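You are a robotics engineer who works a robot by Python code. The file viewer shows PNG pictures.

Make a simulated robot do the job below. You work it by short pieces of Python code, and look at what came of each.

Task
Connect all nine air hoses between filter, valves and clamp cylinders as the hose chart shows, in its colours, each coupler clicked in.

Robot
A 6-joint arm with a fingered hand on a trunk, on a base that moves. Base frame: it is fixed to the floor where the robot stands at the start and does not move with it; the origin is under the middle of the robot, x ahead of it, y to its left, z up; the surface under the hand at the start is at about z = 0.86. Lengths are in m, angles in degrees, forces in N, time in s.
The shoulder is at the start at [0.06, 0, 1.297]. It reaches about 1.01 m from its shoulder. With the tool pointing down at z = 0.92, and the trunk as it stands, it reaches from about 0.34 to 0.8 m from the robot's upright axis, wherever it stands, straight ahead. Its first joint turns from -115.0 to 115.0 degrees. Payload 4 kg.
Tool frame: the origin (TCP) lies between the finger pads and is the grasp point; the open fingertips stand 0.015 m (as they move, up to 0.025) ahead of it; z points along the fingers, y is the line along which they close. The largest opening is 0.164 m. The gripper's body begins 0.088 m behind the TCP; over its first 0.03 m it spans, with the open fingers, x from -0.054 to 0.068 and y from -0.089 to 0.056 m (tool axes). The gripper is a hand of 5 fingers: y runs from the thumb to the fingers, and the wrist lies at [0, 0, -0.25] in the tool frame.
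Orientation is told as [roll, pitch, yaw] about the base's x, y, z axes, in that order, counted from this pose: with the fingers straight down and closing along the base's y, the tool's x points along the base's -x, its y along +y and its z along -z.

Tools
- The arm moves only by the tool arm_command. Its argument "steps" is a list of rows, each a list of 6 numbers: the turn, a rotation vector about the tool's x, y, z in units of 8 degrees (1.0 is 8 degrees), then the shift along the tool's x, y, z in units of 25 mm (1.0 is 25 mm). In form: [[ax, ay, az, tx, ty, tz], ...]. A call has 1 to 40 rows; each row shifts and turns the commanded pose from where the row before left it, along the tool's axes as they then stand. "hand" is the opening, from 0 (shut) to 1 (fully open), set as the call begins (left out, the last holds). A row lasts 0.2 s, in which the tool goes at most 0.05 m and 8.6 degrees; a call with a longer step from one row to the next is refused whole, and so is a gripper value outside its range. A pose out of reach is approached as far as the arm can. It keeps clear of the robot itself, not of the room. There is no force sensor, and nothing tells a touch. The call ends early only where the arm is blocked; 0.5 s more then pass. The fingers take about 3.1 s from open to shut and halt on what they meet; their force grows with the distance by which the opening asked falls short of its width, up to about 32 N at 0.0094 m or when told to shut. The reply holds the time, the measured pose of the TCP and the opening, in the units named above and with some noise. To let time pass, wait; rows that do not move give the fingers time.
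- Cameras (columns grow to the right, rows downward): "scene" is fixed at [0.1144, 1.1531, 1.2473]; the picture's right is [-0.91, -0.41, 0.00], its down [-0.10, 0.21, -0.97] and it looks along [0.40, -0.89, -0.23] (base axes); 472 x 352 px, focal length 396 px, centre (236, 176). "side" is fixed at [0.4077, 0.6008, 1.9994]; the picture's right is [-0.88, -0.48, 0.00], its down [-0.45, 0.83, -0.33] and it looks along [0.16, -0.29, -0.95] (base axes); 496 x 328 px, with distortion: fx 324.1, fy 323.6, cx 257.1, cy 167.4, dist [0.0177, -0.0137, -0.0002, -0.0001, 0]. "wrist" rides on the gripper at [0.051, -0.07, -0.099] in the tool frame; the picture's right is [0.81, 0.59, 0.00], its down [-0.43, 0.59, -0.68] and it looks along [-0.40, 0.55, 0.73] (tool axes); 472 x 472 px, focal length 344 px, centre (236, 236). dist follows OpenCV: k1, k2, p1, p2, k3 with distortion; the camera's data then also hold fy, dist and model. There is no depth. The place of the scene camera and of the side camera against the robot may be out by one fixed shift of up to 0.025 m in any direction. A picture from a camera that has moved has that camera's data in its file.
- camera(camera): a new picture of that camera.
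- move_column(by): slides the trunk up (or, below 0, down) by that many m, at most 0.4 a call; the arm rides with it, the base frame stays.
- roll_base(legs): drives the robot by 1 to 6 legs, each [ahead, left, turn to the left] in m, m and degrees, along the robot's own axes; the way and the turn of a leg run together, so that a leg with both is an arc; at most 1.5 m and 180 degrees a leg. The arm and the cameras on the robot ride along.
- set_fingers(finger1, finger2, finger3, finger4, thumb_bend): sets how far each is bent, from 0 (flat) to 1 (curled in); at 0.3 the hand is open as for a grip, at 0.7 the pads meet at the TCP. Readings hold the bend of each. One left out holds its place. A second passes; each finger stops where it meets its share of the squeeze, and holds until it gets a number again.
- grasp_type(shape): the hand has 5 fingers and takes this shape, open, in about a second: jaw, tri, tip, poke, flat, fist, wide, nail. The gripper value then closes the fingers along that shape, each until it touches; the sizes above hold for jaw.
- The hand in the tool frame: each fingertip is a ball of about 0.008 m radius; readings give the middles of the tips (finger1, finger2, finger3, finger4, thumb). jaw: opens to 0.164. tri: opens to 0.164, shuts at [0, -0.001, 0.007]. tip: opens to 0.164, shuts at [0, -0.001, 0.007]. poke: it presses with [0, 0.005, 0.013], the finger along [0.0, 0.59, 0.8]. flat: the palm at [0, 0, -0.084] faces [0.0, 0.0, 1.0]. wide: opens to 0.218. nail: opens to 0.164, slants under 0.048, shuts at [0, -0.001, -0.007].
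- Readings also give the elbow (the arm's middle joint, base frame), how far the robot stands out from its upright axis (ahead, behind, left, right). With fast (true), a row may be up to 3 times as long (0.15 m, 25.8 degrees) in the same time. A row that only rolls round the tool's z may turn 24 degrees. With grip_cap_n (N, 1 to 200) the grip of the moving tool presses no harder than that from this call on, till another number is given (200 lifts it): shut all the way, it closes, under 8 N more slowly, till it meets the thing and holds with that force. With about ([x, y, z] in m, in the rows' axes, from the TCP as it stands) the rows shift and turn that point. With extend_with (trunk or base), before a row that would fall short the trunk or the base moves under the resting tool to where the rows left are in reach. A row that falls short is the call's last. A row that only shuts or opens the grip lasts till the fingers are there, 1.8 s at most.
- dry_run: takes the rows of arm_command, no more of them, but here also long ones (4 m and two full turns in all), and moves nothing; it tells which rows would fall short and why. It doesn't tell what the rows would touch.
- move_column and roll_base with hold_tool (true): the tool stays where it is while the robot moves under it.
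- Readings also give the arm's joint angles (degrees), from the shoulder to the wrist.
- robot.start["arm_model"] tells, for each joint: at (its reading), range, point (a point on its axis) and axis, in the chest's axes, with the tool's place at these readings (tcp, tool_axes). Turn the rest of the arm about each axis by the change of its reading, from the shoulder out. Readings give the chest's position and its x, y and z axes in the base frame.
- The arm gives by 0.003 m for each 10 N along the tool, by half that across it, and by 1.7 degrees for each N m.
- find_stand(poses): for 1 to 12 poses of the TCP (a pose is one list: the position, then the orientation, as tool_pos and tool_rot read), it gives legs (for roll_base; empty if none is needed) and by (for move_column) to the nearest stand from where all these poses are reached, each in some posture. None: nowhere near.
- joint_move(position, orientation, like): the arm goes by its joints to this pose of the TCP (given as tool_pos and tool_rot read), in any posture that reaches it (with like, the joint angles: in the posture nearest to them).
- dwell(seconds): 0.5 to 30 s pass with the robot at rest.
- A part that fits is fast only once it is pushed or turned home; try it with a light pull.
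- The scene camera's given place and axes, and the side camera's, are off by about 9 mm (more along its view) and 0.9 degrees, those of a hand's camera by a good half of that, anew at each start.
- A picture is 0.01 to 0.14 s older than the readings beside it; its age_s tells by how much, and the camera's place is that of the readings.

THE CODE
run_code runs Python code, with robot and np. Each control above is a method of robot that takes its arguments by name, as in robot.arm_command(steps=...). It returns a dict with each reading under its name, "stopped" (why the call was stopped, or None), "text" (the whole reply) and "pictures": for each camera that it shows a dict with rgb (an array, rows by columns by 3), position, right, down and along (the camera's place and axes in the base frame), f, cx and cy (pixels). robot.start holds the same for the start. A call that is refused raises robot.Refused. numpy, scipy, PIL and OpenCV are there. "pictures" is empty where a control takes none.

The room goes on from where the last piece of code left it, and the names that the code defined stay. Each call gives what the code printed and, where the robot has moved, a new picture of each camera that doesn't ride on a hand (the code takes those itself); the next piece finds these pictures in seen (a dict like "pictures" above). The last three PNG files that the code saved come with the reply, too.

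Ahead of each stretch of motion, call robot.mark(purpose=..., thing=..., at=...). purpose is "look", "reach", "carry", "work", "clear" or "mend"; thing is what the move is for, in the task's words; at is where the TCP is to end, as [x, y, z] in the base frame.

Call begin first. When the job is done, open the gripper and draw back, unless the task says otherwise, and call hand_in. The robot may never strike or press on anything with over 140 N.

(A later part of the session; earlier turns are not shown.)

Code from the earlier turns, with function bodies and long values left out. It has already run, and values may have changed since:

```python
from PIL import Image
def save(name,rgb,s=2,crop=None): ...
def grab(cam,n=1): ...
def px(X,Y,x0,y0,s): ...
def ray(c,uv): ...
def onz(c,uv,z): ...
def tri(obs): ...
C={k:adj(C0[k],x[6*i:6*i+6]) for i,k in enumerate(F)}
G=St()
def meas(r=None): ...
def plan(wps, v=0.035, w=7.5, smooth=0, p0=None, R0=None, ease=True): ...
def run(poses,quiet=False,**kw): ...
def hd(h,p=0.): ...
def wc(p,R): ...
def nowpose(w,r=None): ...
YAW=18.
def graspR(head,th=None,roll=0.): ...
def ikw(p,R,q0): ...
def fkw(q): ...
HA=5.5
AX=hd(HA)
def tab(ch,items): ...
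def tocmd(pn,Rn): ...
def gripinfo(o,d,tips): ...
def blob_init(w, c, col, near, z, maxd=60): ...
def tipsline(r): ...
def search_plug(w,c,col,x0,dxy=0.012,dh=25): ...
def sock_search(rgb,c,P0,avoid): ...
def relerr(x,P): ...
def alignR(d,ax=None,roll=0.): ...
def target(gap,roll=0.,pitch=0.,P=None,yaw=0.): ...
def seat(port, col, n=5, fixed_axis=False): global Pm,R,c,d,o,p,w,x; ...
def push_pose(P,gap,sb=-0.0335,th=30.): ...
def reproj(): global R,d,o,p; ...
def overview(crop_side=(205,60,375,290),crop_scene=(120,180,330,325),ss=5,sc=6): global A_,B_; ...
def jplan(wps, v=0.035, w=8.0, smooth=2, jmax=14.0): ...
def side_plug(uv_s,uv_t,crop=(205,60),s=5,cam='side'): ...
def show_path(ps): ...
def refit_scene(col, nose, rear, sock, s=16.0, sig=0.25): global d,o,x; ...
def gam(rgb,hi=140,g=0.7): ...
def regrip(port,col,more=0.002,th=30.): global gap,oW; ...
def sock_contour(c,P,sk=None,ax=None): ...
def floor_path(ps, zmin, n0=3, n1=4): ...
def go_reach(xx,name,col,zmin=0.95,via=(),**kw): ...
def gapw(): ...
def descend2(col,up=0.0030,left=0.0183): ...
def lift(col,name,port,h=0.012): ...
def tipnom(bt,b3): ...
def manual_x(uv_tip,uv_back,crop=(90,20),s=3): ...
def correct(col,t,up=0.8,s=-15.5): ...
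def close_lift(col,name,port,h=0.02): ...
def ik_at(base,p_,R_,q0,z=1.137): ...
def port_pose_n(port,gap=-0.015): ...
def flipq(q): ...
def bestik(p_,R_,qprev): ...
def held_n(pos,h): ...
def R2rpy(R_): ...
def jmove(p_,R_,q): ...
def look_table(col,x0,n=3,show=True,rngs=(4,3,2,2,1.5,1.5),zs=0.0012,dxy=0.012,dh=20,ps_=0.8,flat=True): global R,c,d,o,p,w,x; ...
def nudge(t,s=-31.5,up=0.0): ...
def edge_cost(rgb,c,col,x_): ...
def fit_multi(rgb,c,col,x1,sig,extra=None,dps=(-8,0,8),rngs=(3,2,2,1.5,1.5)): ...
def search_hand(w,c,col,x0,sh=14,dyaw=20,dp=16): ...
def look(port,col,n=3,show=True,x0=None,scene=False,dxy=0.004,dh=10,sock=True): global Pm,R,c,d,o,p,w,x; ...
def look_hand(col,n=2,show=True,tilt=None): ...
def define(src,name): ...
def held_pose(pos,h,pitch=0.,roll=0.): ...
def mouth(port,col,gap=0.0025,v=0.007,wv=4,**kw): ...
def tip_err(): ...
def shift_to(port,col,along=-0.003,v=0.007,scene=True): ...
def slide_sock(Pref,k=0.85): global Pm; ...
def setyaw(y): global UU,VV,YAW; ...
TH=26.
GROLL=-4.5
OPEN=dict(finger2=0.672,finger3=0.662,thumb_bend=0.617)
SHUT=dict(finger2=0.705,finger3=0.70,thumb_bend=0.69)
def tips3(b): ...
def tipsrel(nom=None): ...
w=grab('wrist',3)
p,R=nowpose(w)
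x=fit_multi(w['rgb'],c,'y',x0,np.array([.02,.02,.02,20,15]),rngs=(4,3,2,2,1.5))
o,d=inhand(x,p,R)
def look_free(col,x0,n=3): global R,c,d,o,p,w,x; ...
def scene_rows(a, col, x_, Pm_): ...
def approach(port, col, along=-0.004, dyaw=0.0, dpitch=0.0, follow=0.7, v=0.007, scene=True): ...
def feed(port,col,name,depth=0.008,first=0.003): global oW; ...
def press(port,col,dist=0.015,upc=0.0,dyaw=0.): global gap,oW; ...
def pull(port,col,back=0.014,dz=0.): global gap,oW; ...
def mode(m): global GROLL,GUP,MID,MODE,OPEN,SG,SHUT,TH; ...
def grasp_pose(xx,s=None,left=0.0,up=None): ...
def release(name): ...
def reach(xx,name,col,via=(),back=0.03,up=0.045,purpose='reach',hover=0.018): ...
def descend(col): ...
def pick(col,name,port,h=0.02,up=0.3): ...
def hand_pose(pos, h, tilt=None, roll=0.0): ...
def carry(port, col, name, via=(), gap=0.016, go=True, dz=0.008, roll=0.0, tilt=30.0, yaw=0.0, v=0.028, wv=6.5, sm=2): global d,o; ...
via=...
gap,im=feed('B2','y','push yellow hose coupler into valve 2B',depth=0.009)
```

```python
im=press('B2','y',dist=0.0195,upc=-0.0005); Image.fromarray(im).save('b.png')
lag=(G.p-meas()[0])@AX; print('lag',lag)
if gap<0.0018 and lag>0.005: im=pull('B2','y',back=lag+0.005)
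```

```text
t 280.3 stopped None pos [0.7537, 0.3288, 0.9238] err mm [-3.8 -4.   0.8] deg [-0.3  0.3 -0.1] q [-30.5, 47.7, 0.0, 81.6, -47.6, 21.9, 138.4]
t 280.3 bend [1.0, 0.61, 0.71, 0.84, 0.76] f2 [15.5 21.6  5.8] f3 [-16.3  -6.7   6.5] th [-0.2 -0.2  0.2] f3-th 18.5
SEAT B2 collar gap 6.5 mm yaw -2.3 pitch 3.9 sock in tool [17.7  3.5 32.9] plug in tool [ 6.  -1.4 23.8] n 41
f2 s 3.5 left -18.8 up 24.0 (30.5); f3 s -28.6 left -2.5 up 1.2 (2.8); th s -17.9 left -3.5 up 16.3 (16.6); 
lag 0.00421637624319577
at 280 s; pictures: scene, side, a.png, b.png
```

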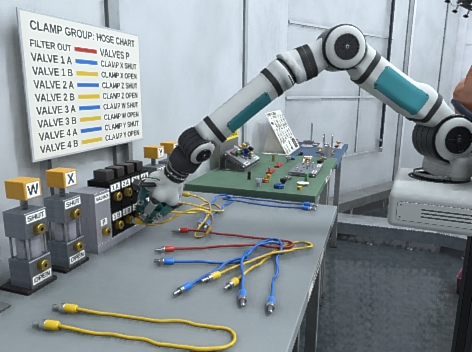

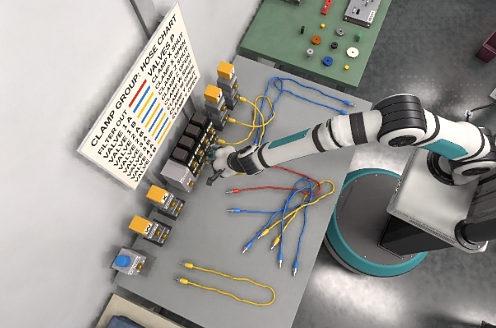

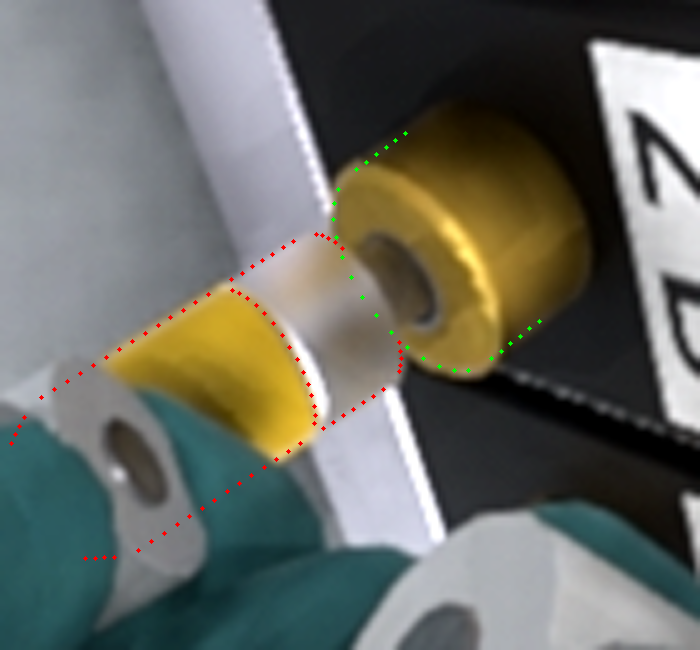

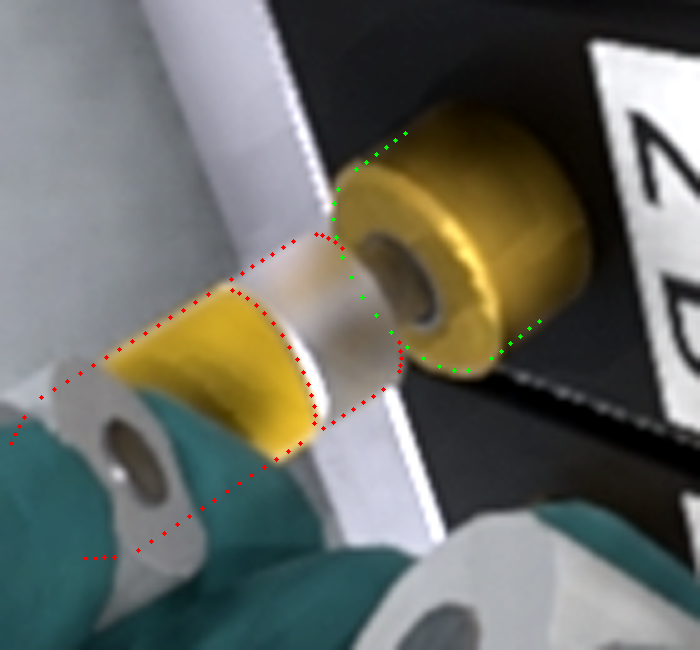

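```python
robot.mark(purpose='mend',thing='yellow hose coupler in valve 2B (grip slipped)',at=[float(v) for v in G.p-AX*0.016])
oW=(p+R@o,R@d)
r=robot.set_fingers(thumb_bend=0.645); G.last=r; tipsline(r)
r=run(plan([(G.p-AX*0.013,G.R)],v=0.005)); tipsline(r)
r=robot.set_fingers(finger3=0.645); G.last=r; tipsline(r)
reproj(); gap,im=seat('B2','y'); save('b.png',w['rgb'],2)
```

```text
t 281.5 bend [1.0, 0.61, 0.7, 0.84, 0.64] f2 [15.5 21.6  5.8] f3 [-17.8  -8.4   6.2] th [  0.3 -15.9  -0.8] f3-th 20.8
t 282.6 stopped None pos [0.7459, 0.3318, 0.9243] err mm [1.3 0.2 1.3] deg [-0.1 -0.3 -0.1] q [-31.1, 46.4, 0.0, 84.1, -51.9, 21.1, 143.2]
t 282.6 bend [1.0, 0.61, 0.7, 0.84, 0.65] f2 [15.5 21.6  5.8] f3 [-14.   -6.1   7. ] th [ -0.1 -15.9   2. ] f3-th 17.7
t 283.9 bend [1.0, 0.61, 0.62, 0.84, 0.64] f2 [15.5 21.6  5.8] f3 [-13.   19.3   8.7] th [ -0.1 -20.2   6. ] f3-th 41.6
SEAT B2 collar gap 6.9 mm yaw -0.8 pitch 1.0 sock in tool [24.5 10.3 37.4] plug in tool [13.   5.7 27.3] n 63
f2 s -7.5 left -14.3 up 21.4 (25.7); f3 s -27.6 left -20.9 up 2.0 (21.0); th s -29.2 left 20.7 up 4.2 (21.1);
at 284 s; pictures: scene, side, a.png, b.png
```

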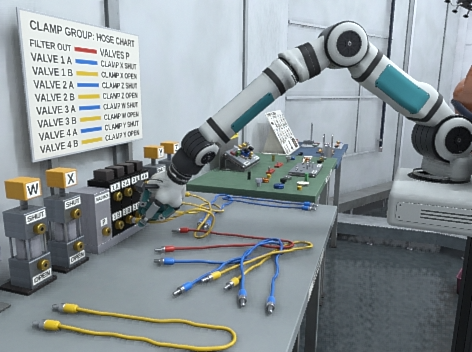

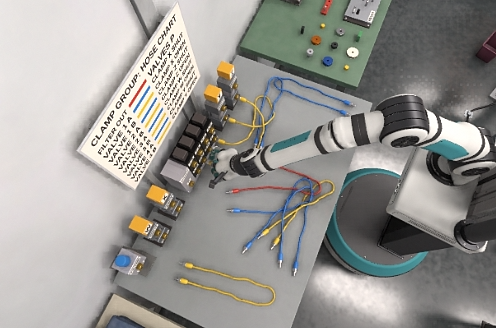

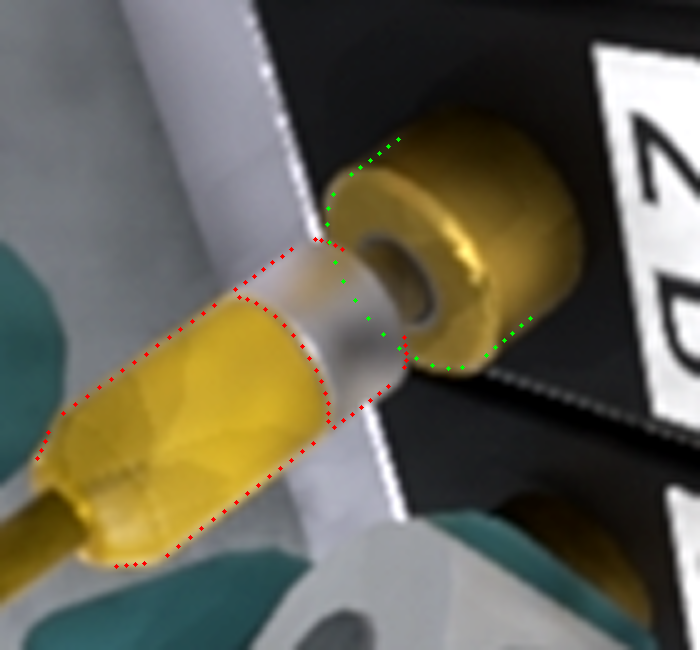

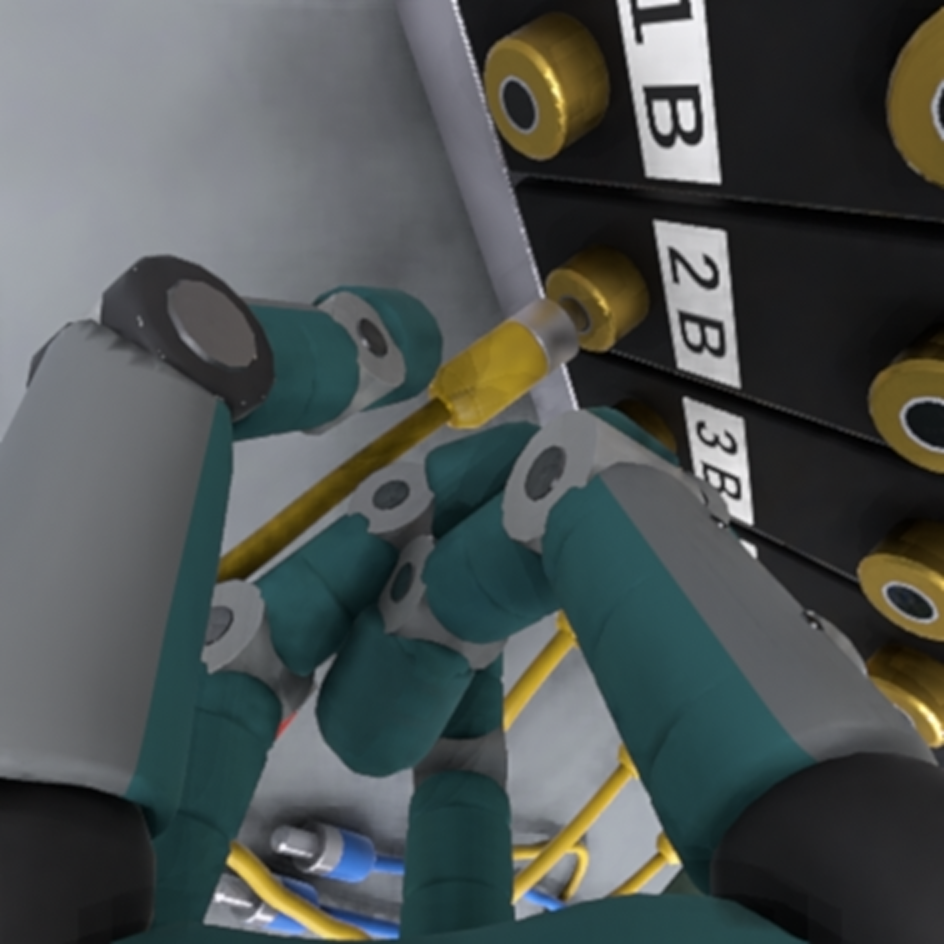

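```python
def regrip(port,col,th=29.,dyaw=5.,s=-0.0325,up=-0.0003):
    global oW,gap
    oW=(p+R@o,R@d); dd=hd(*x[3:])
    Mn=x[:3]+s*(dd+AX)/2+[0,0,up]; pn,Rn=tocmd(*hand_pose(Mn,HA+dyaw,th))
    ps=plan([(pn,Rn)],v=0.006,w=5,smooth=0.7); r=run(ps)
    reproj(); gap,im=seat(port,col)
    r=robot.set_fingers(finger3=0.71,thumb_bend=0.70); G.last=r; tipsline(r)
    gap,im=seat(port,col,n=3); return im
im=regrip('B2','y')
```

```text
t 285.1 stopped None pos [0.7406, 0.33, 0.9182] err mm [0.9 0.7 0.5] deg [0. 0. 0.] q [-28.7, 47.8, 0.0, 78.4, -19.1, 27.2, 105.0]
SEAT B2 collar gap 7.3 mm yaw -0.9 pitch 0.1 sock in tool [35.3 17.4 31. ] plug in tool [23.  10.6 22.5] n 59
f2 s -10.0 left -13.9 up 12.8 (18.9); f3 s -33.1 left -19.4 up -1.5 (19.5); th s -37.7 left 18.3 up -0.8 (18.3); 
t 286.2 bend [1.0, 0.61, 0.7, 0.84, 0.7] f2 [15.5 21.6  5.8] f3 [-5.7  7.1  5.5] th [ -0.1 -10.8   7.1] f3-th 18.8
SEAT B2 collar gap 6.8 mm yaw 1.2 pitch -0.7 sock in tool [35.4 17.5 31.1] plug in tool [23.3 11.7 22.5] n 60
f2 s -11.2 left -12.7 up 12.4 (17.7); f3 s -33.2 left -7.0 up 0.5 (7.0); th s -33.9 left 11.8 up -1.0 (11.8);
at 286 s; pictures: scene, side, a.png
```

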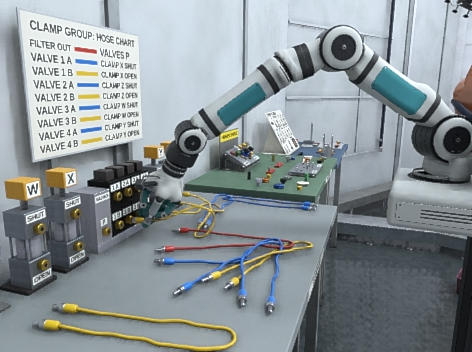

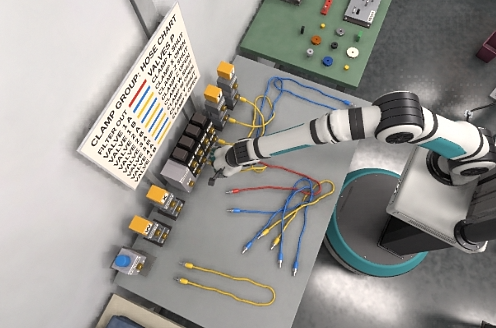

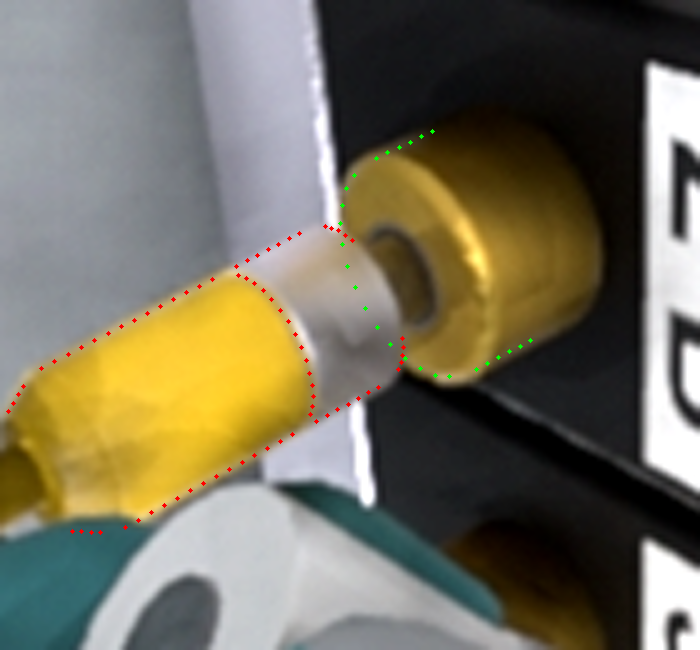

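```python
im=press('B2','y',dist=0.0195,upc=0.0008); Image.fromarray(im).save('b.png')
lag=(G.p-meas()[0])@AX; print('lag',lag)
if gap<0.0018 and lag>0.005: im=pull('B2','y',back=lag+0.005)
```

```text
t 288.3 stopped None pos [0.7527, 0.3321, 0.9174] err mm [-6.4  0.9 -1.1] deg [-0.3  0.7  0.3] q [-28.1, 50.3, 0.0, 73.9, -16.8, 29.6, 102.0]
t 288.3 bend [1.0, 0.61, 0.69, 0.84, 0.7] f2 [15.5 21.6  5.8] f3 [-8.   5.6  6.8] th [  0.  -12.3   9.6] f3-th 19.8
SEAT B2 collar gap 1.0 mm yaw -0.7 pitch -0.3 sock in tool [25.2 13.7 25. ] plug in tool [18.   9.1 19.4] n 49
f2 s -3.9 left -13.1 up 12.7 (18.3); f3 s -28.0 left -7.7 up -1.3 (7.8); th s -26.9 left 12.0 up -2.8 (12.4); 
lag 0.006320312245760569
t 289.4 stopped None pos [0.7495, 0.3304, 0.9172] err mm [ 1.6  0.3 -1.3] deg [-0.1  0.   0.2] q [-28.4, 48.9, 0.0, 76.3, -18.2, 28.0, 103.8]
t 289.4 bend [1.0, 0.61, 0.7, 0.84, 0.7] f2 [15.5 21.6  5.8] f3 [-8.8  5.4  6. ] th [  0.3 -11.1   7.7] f3-th 18.9
SEAT B2 collar gap 0.3 mm yaw 0.3 pitch 0.2 sock in tool [28.3 13.6 26.6] plug in tool [21.4  9.8 21.5] n 57
f2 s -8.1 left -13.8 up 12.8 (18.8); f3 s -33.2 left -8.0 up -0.9 (8.1); th s -30.9 left 10.7 up -0.7 (10.8);
at 289 s; pictures: scene, side, b.png, a.png
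```

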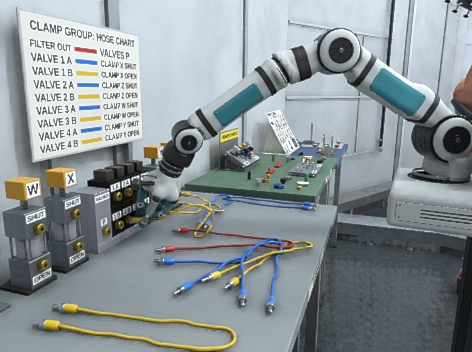

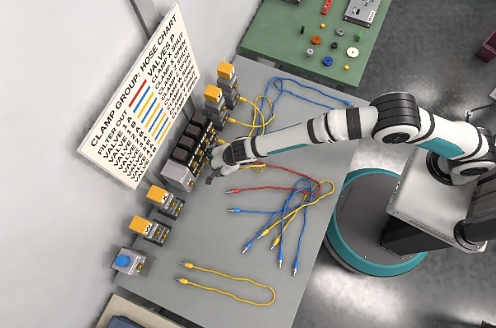

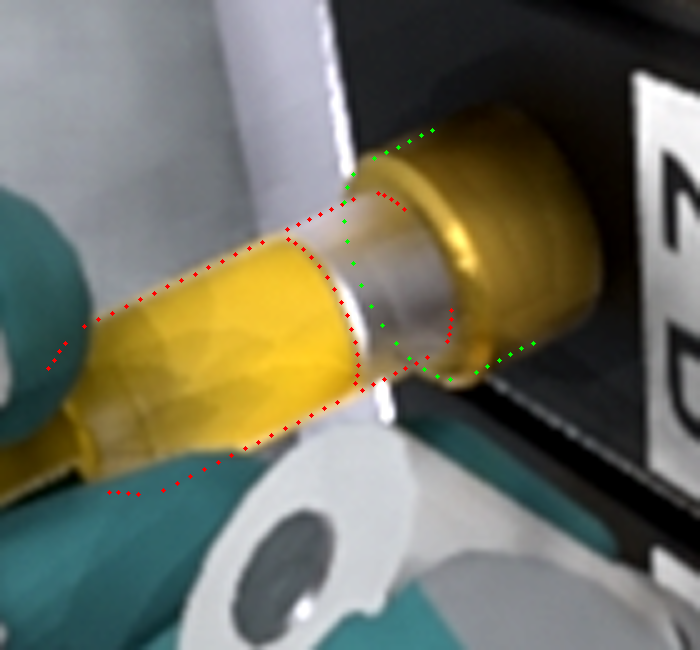

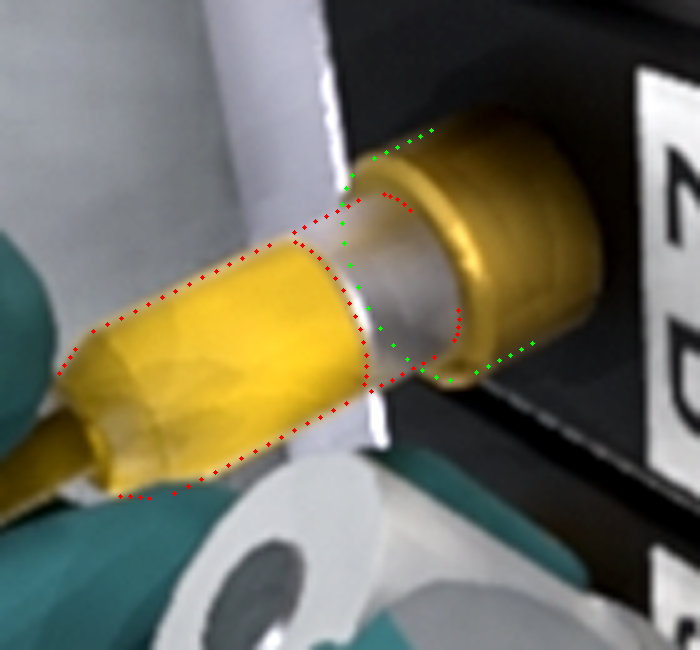

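```python
release('yellow hose coupler in valve 2B')
a=grab('scene',8); save('sc.png',a['rgb'],10,(135,185,265,275))
b=grab('side',8); save('sd.png',b['rgb'],10,(205,120,305,205))
w=grab('wrist',3); p,R=nowpose(w); c=wc(p,R); save('a.png',w['rgb'],2)
```

```text
t 290.6 bend [1.0, 0.61, 0.66, 0.84, 0.67] f2 [15.5 21.6  5.8] f3 [-9.2 13.2  6.3] th [ -0.4 -15.9   5.3] f3-th 30.4
at 291 s; pictures: scene, side, sc.png, sd.png, a.png
```

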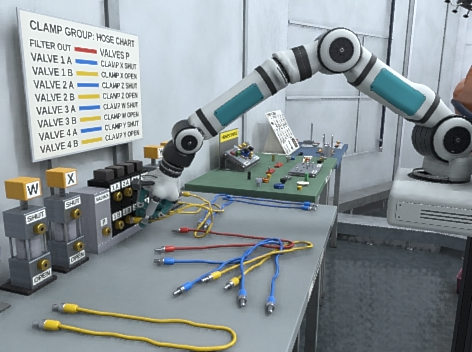

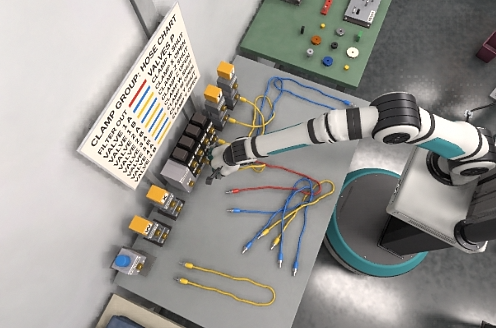

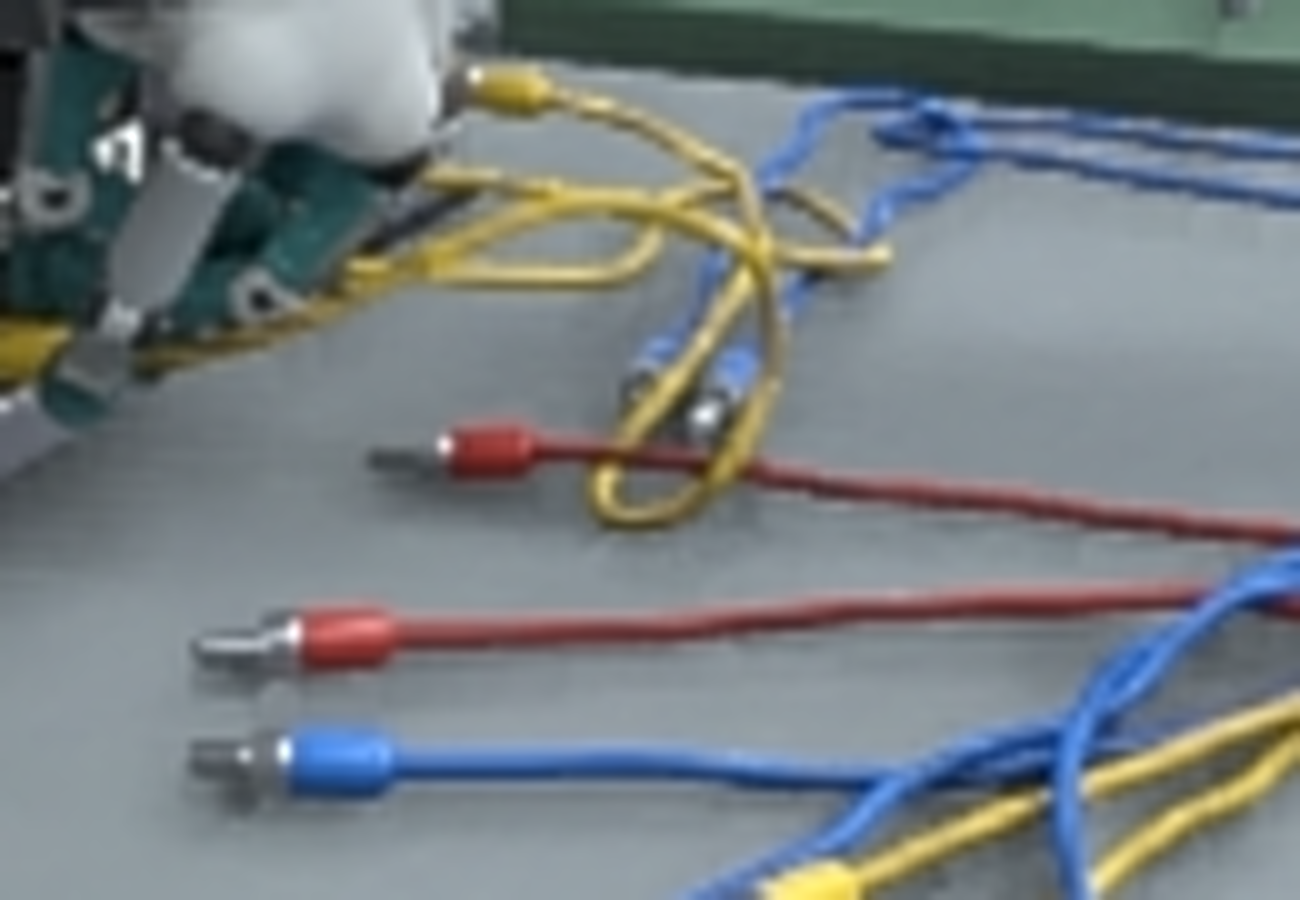

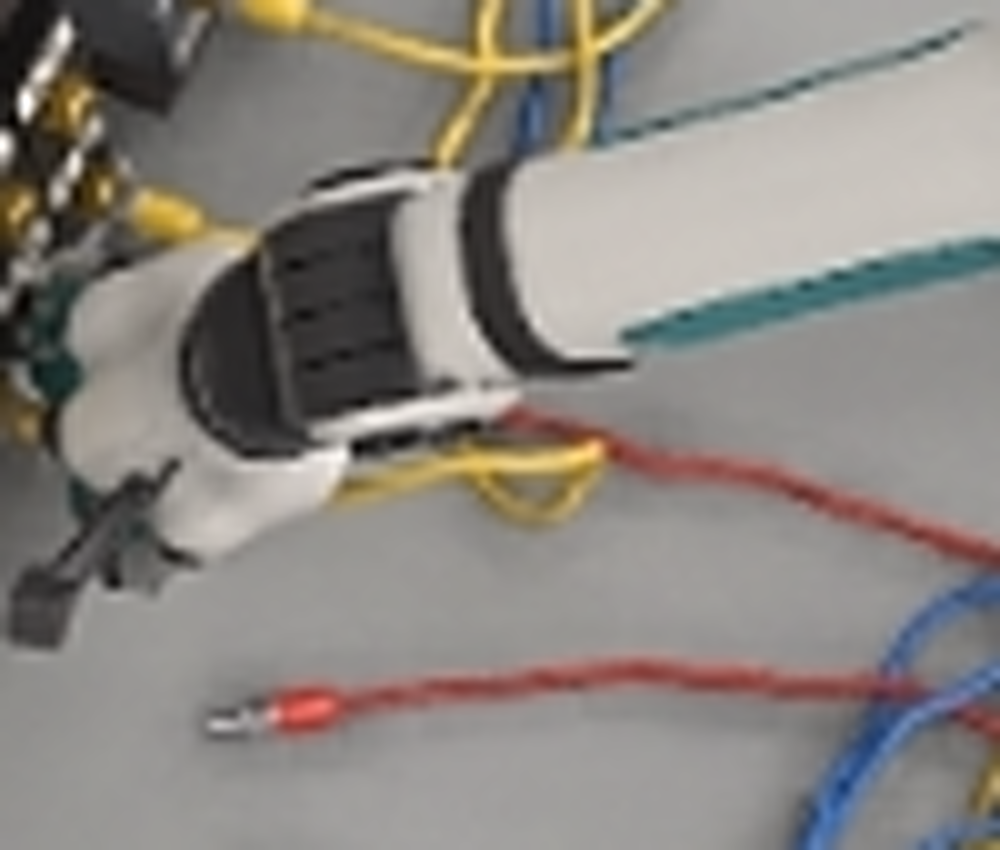

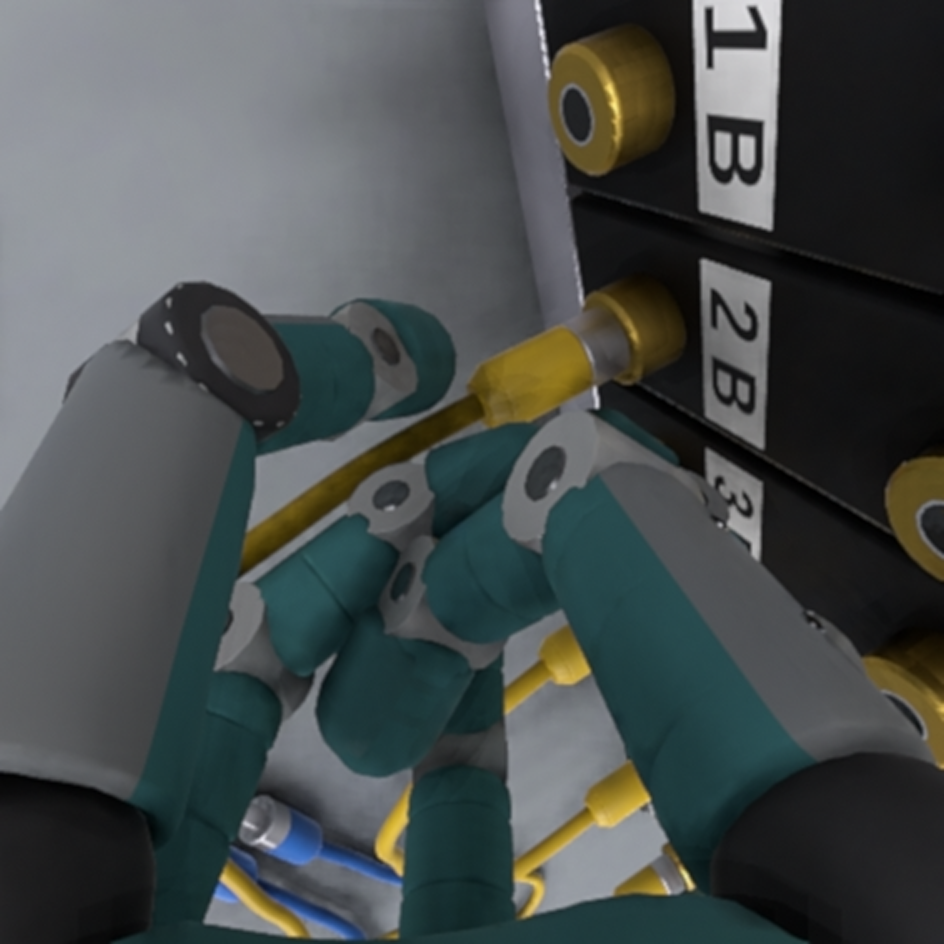

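```python
def dense(P,step=0.25):
    P=np.array(P,float); s=np.r_[0,np.cumsum(np.linalg.norm(np.diff(P,axis=0),axis=1))]; t=np.arange(0,s[-1],step); return np.stack([np.interp(t,s,P[:,k]) for k in (0,1)],1)
def hose3d(A,B,ca,cb,every=8):
    A,B=dense(A),dense(B); ra=np.array([ray(ca,u) for u in A]); rb=np.array([ray(cb,u) for u in B]); ra/=np.linalg.norm(ra,axis=1)[:,None]; rb/=np.linalg.norm(rb,axis=1)[:,None]
    n=np.cross(ra[:,None],rb[None]); D=np.abs((n@(cb['t']-ca['t']))/np.linalg.norm(n,axis=2))
    S=D.copy()
    for i in range(1,len(A)):
        m=S[i-1].copy()
        for k in range(1,5): m[k:]=np.minimum(m[k:],S[i-1][:-k]+1e-4*abs(k-1))
        S[i]+=m
    j=int(np.argmin(S[-1])); J=[j]
    for i in range(len(A)-2,-1,-1): lo=max(0,j-4); j=lo+int(np.argmin(S[i][lo:j+1])); J.append(j)
    J=J[::-1]; return np.array([np.r_[tri([(ca,A[i]),(cb,B[J[i]])]),D[i,J[i]]] for i in range(0,len(A),every)])
A=[px(*u,205,120,10) for u in [(340,495),(410,475),(470,458),(540,458),(598,450),(575,495),(540,520),(505,505),(475,470)]]
B=[px(*u,135,185,10) for u in [(150,365),(300,320),(450,255),(530,215),(600,200),(680,212),(740,235),(772,285),(780,350),(760,420),(725,480),(680,510),(640,520),(605,505),(600,475),(630,430)]]
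print(hose3d(A,B,C['side'],C['scene'],12).round(3))
print('R1',onz(C['scene'],px(490,452,135,185,10),0.871).round(3),onz(C['scene'],px(372,458,135,185,10),0.866).round(3), onz(C['scene'],px(620,455,135,185,10),0.873).round(3))
print('R2',side_plug((305,710),(208,722),(205,120),10))
```

```text
[[0.657 0.314 0.945 0.   ]
 [0.649 0.308 0.949 0.   ]
 [0.64  0.302 0.954 0.   ]
 [0.633 0.295 0.957 0.   ]
 [0.625 0.288 0.958 0.   ]
 [0.617 0.282 0.958 0.   ]
 [0.609 0.276 0.956 0.   ]
 [0.6   0.27  0.952 0.   ]
 [0.593 0.262 0.945 0.   ]
 [0.591 0.25  0.916 0.001]
 [0.595 0.254 0.892 0.   ]
 [0.598 0.262 0.881 0.   ]
 [0.605 0.269 0.875 0.   ]
 [0.617 0.268 0.868 0.   ]
 [0.628 0.264 0.865 0.   ]]
R1 [0.678 0.253 0.871] [0.711 0.26  0.866] [0.642 0.244 0.873]
plug [ 0.6531  0.3783  0.8685 36.2313  0.    ] L 0.035
R2 [ 0.65311561  0.37827218  0.8685479  36.23127252  0.        ]
at 291 s; pictures: none, as the robot has not moved
```

```python
a=grab('scene',16); save('sc.png',a['rgb'],14,(225,230,320,285))
b=grab('side',16); save('sd.png',b['rgb'],16,(272,170,342,228))
```

```text
at 291 s; pictures: sc.png, sd.png
```

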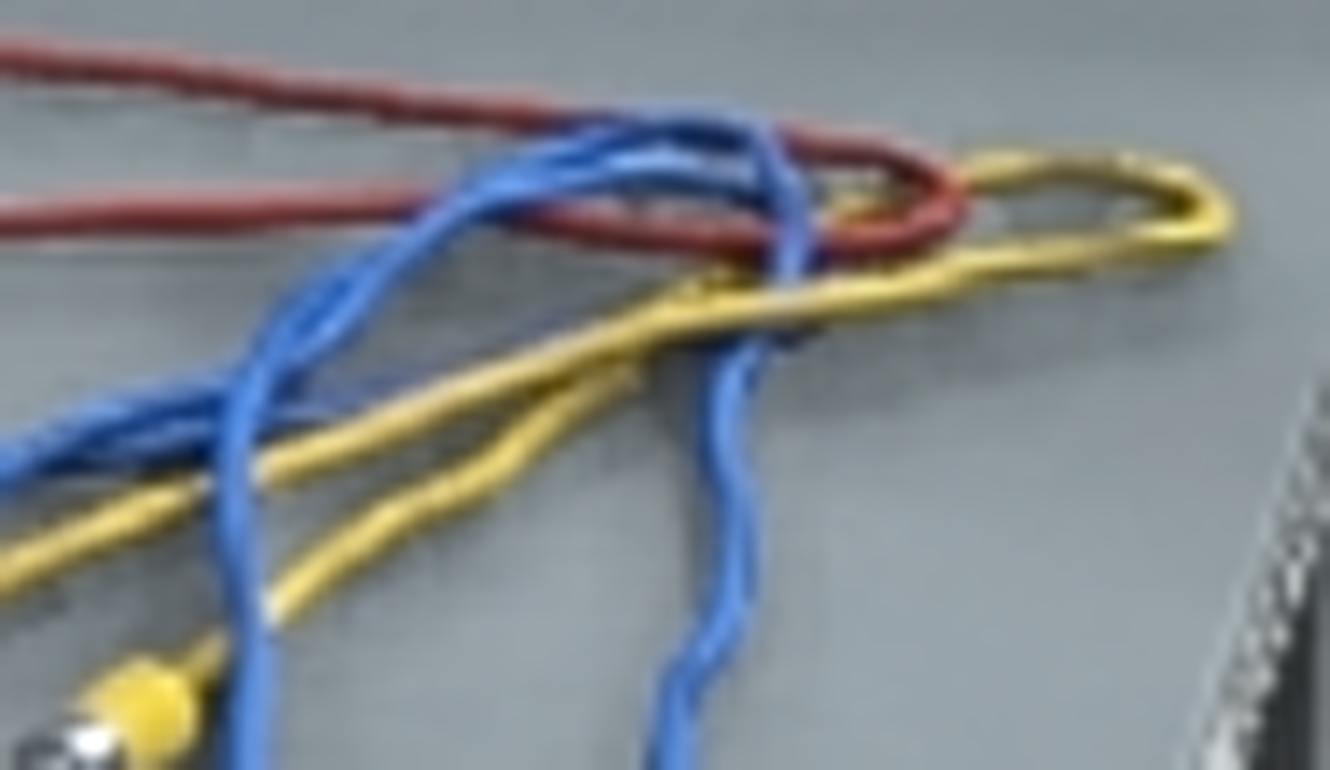

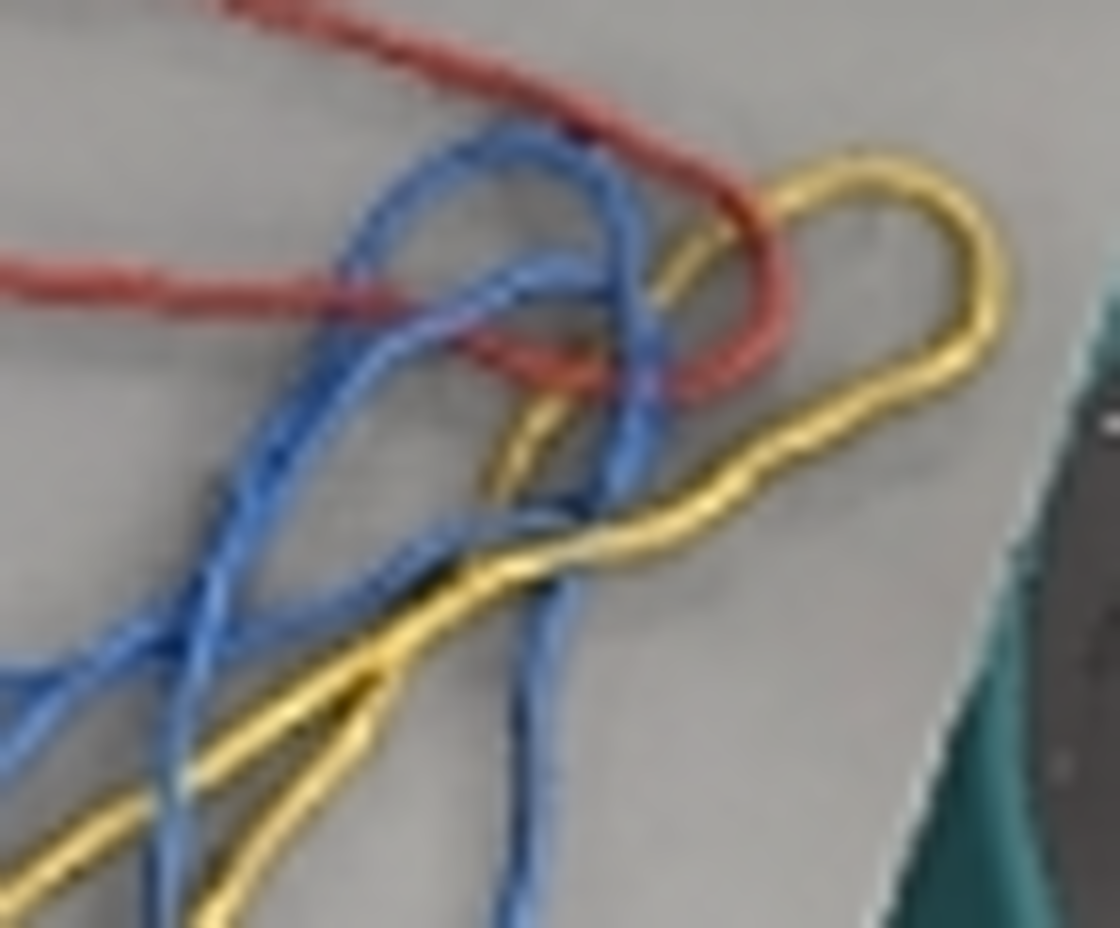

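```python
import inspect
overview()
```

```text
        dd=hd(*y[3:]); v=M-y[:3]; v=v-(v@dd)*dd; lv=R@VV; return np.r_[v@lv/SIGL,(v-(v@lv)*lv)/(1.5*SIGL)]
    x=fit_multi(w['rgb'],c,col,x1,np.array([.01,.01,.01,15,15]),extra=extra,dps=(-12,-6,0,6,12))
    o,d=inhand(x,p,R); print('inhand',(o*1e3).round(1),'tilt %.1f yaw %.1f'%(np.degrees(np.arctan2(d[2],d@UU)),np.degrees(np.arcsin(-d@VV)))); gripinfo(o,d,G.last['fingertips'])
    uv,_,K=contour(c,x[:3],hd(*x[3:])); pts=[uv]
    if port:
        if sock:
            P0_=sock_search(w['rgb'],c,P1[port],uv[K!='s']); Pm=fit_sock(w['rgb'],c,P0_,rngs=(3,2,2,1.5),avoid=uv[K!='s']); print('  vs map',((Pm-P1[port])*1e3).round(1))
        relerr(x,Pm); pts.append(sock_contour(c,Pm)[0])
    if show:
        hi=max(140,np.percentile(w['rgb'][80:240,180:400],97)); im=overlay(None,enh(w['rgb'],5,hi),pts,s=5,crop=(215,85,415,235))
        if a is not None:
            u=proj(C['scene'],Pm)[0].astype(int); axp=x[:3]+np.outer([PL['s_rear'],0,PL['s_tip']],hd(*x[3:]))
            i2=overlay(None,a['rgb'],[proj(C['scene'],axp),proj(C['scene'],Pm)],s=15,crop=(max(0,u[0]-10),u[1]-25,max(0,u[0]-10)+45,u[1]+25))
            im=np.hstack([im,i2])
        Image.fromarray(im).save('a.png')

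scene crop (120, 180, 330, 325) 6 side crop (205, 60, 375, 290) 5
at 291 s; pictures: sc.png, sd.png
```

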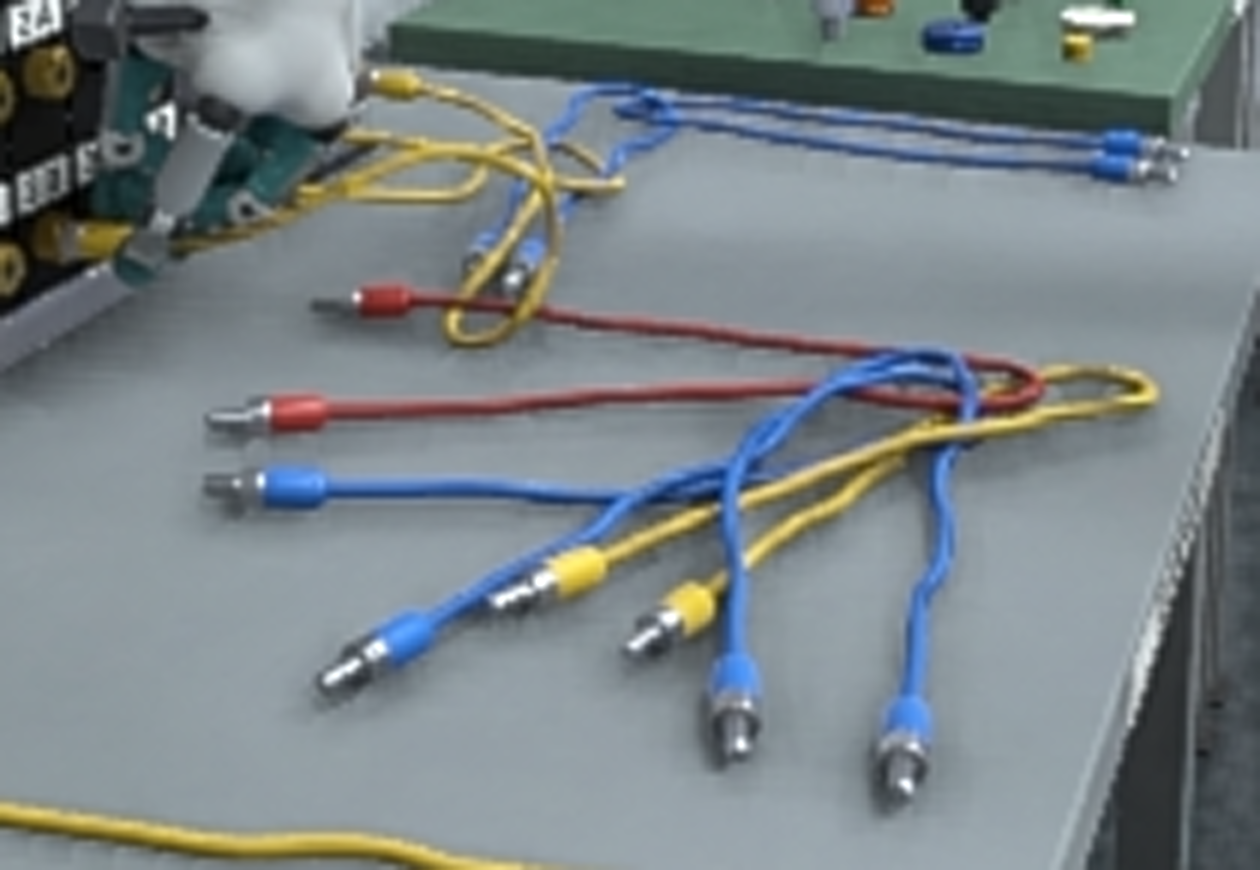

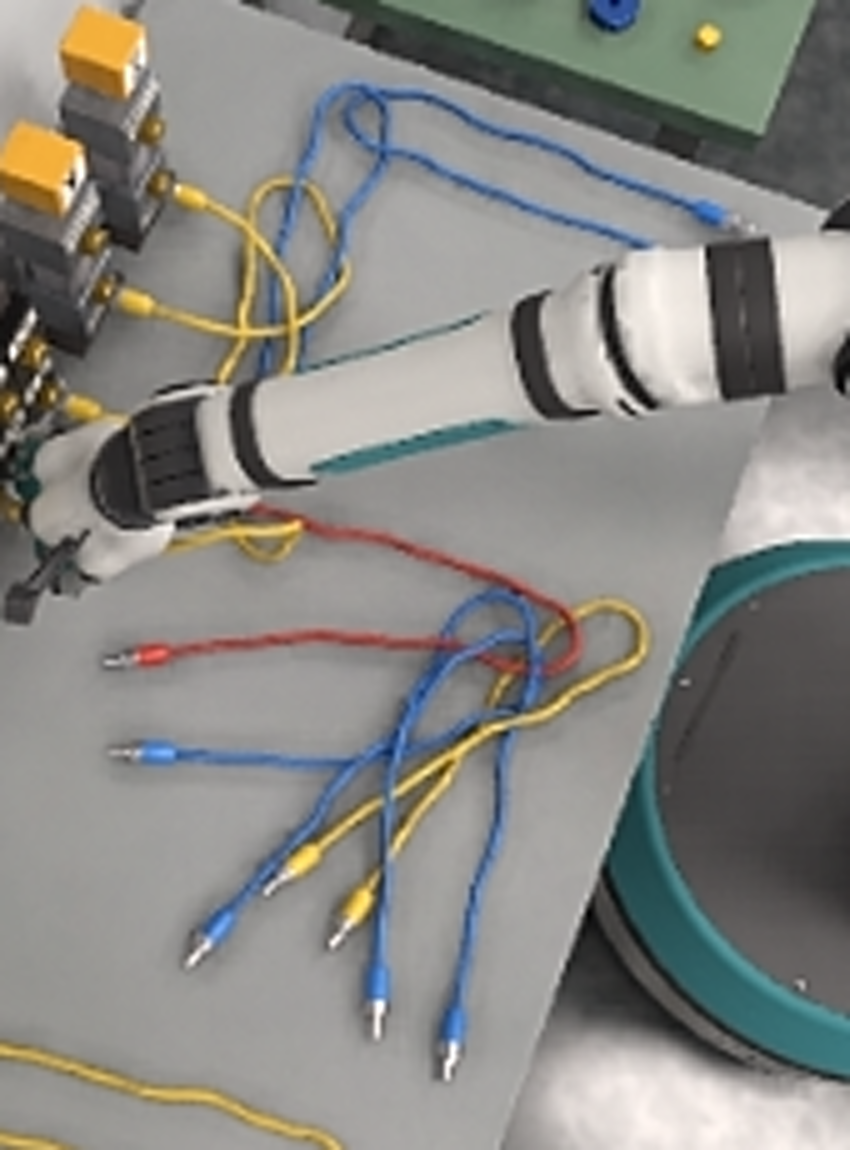

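```python
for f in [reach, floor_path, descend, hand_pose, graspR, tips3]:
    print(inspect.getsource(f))
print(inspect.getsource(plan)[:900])
print(GUP,GROLL,TH,YAW,OPEN,SHUT)
a=grab('scene',6); save('a.png',a['rgb'],14,(160,190,240,250))
w=grab('wrist',3); save('b.png',w['rgb'],2)
```

```text
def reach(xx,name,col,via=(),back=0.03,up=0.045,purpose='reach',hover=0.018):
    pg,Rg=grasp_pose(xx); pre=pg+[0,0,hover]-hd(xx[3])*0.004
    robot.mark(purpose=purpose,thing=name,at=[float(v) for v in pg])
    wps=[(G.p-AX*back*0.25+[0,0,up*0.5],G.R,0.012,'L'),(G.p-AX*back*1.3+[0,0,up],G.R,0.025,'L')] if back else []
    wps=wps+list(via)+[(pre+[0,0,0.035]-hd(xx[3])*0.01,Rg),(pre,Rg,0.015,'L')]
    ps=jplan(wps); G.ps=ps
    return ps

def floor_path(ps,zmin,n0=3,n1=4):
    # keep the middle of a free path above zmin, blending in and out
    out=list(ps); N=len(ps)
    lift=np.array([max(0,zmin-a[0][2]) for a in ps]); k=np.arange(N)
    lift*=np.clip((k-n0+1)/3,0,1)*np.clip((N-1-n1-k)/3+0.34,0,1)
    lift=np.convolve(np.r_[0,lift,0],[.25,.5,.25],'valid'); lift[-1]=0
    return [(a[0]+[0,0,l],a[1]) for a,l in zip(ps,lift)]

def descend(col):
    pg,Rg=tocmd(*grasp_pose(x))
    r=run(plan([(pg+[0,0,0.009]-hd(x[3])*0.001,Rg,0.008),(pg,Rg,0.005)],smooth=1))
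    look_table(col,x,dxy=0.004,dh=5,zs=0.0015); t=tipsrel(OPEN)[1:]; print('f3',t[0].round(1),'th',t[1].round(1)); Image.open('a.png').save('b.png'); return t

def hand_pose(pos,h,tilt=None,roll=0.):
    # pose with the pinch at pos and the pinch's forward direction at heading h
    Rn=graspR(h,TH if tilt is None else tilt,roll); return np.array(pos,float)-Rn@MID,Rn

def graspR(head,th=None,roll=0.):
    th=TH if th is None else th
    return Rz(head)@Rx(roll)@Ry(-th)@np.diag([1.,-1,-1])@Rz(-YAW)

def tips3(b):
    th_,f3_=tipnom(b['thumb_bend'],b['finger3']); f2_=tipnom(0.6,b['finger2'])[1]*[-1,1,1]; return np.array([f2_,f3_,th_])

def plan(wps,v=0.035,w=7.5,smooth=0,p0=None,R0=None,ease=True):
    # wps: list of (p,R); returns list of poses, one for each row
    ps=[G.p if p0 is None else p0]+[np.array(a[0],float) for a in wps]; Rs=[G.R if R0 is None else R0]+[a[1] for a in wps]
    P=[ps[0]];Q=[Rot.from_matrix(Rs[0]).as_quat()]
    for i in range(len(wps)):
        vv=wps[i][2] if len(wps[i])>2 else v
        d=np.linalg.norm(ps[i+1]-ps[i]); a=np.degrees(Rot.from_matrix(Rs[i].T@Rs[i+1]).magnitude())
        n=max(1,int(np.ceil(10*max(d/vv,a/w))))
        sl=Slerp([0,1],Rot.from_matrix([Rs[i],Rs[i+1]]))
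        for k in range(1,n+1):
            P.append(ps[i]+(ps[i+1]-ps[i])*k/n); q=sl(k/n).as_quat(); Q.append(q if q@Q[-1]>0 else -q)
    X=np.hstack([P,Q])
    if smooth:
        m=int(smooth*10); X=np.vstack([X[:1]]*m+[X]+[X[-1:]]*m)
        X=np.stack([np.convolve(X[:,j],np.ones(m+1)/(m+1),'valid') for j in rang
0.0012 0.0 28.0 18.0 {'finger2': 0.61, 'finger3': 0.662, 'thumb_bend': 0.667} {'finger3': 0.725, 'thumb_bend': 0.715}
at 291 s; pictures: a.png, b.png
```

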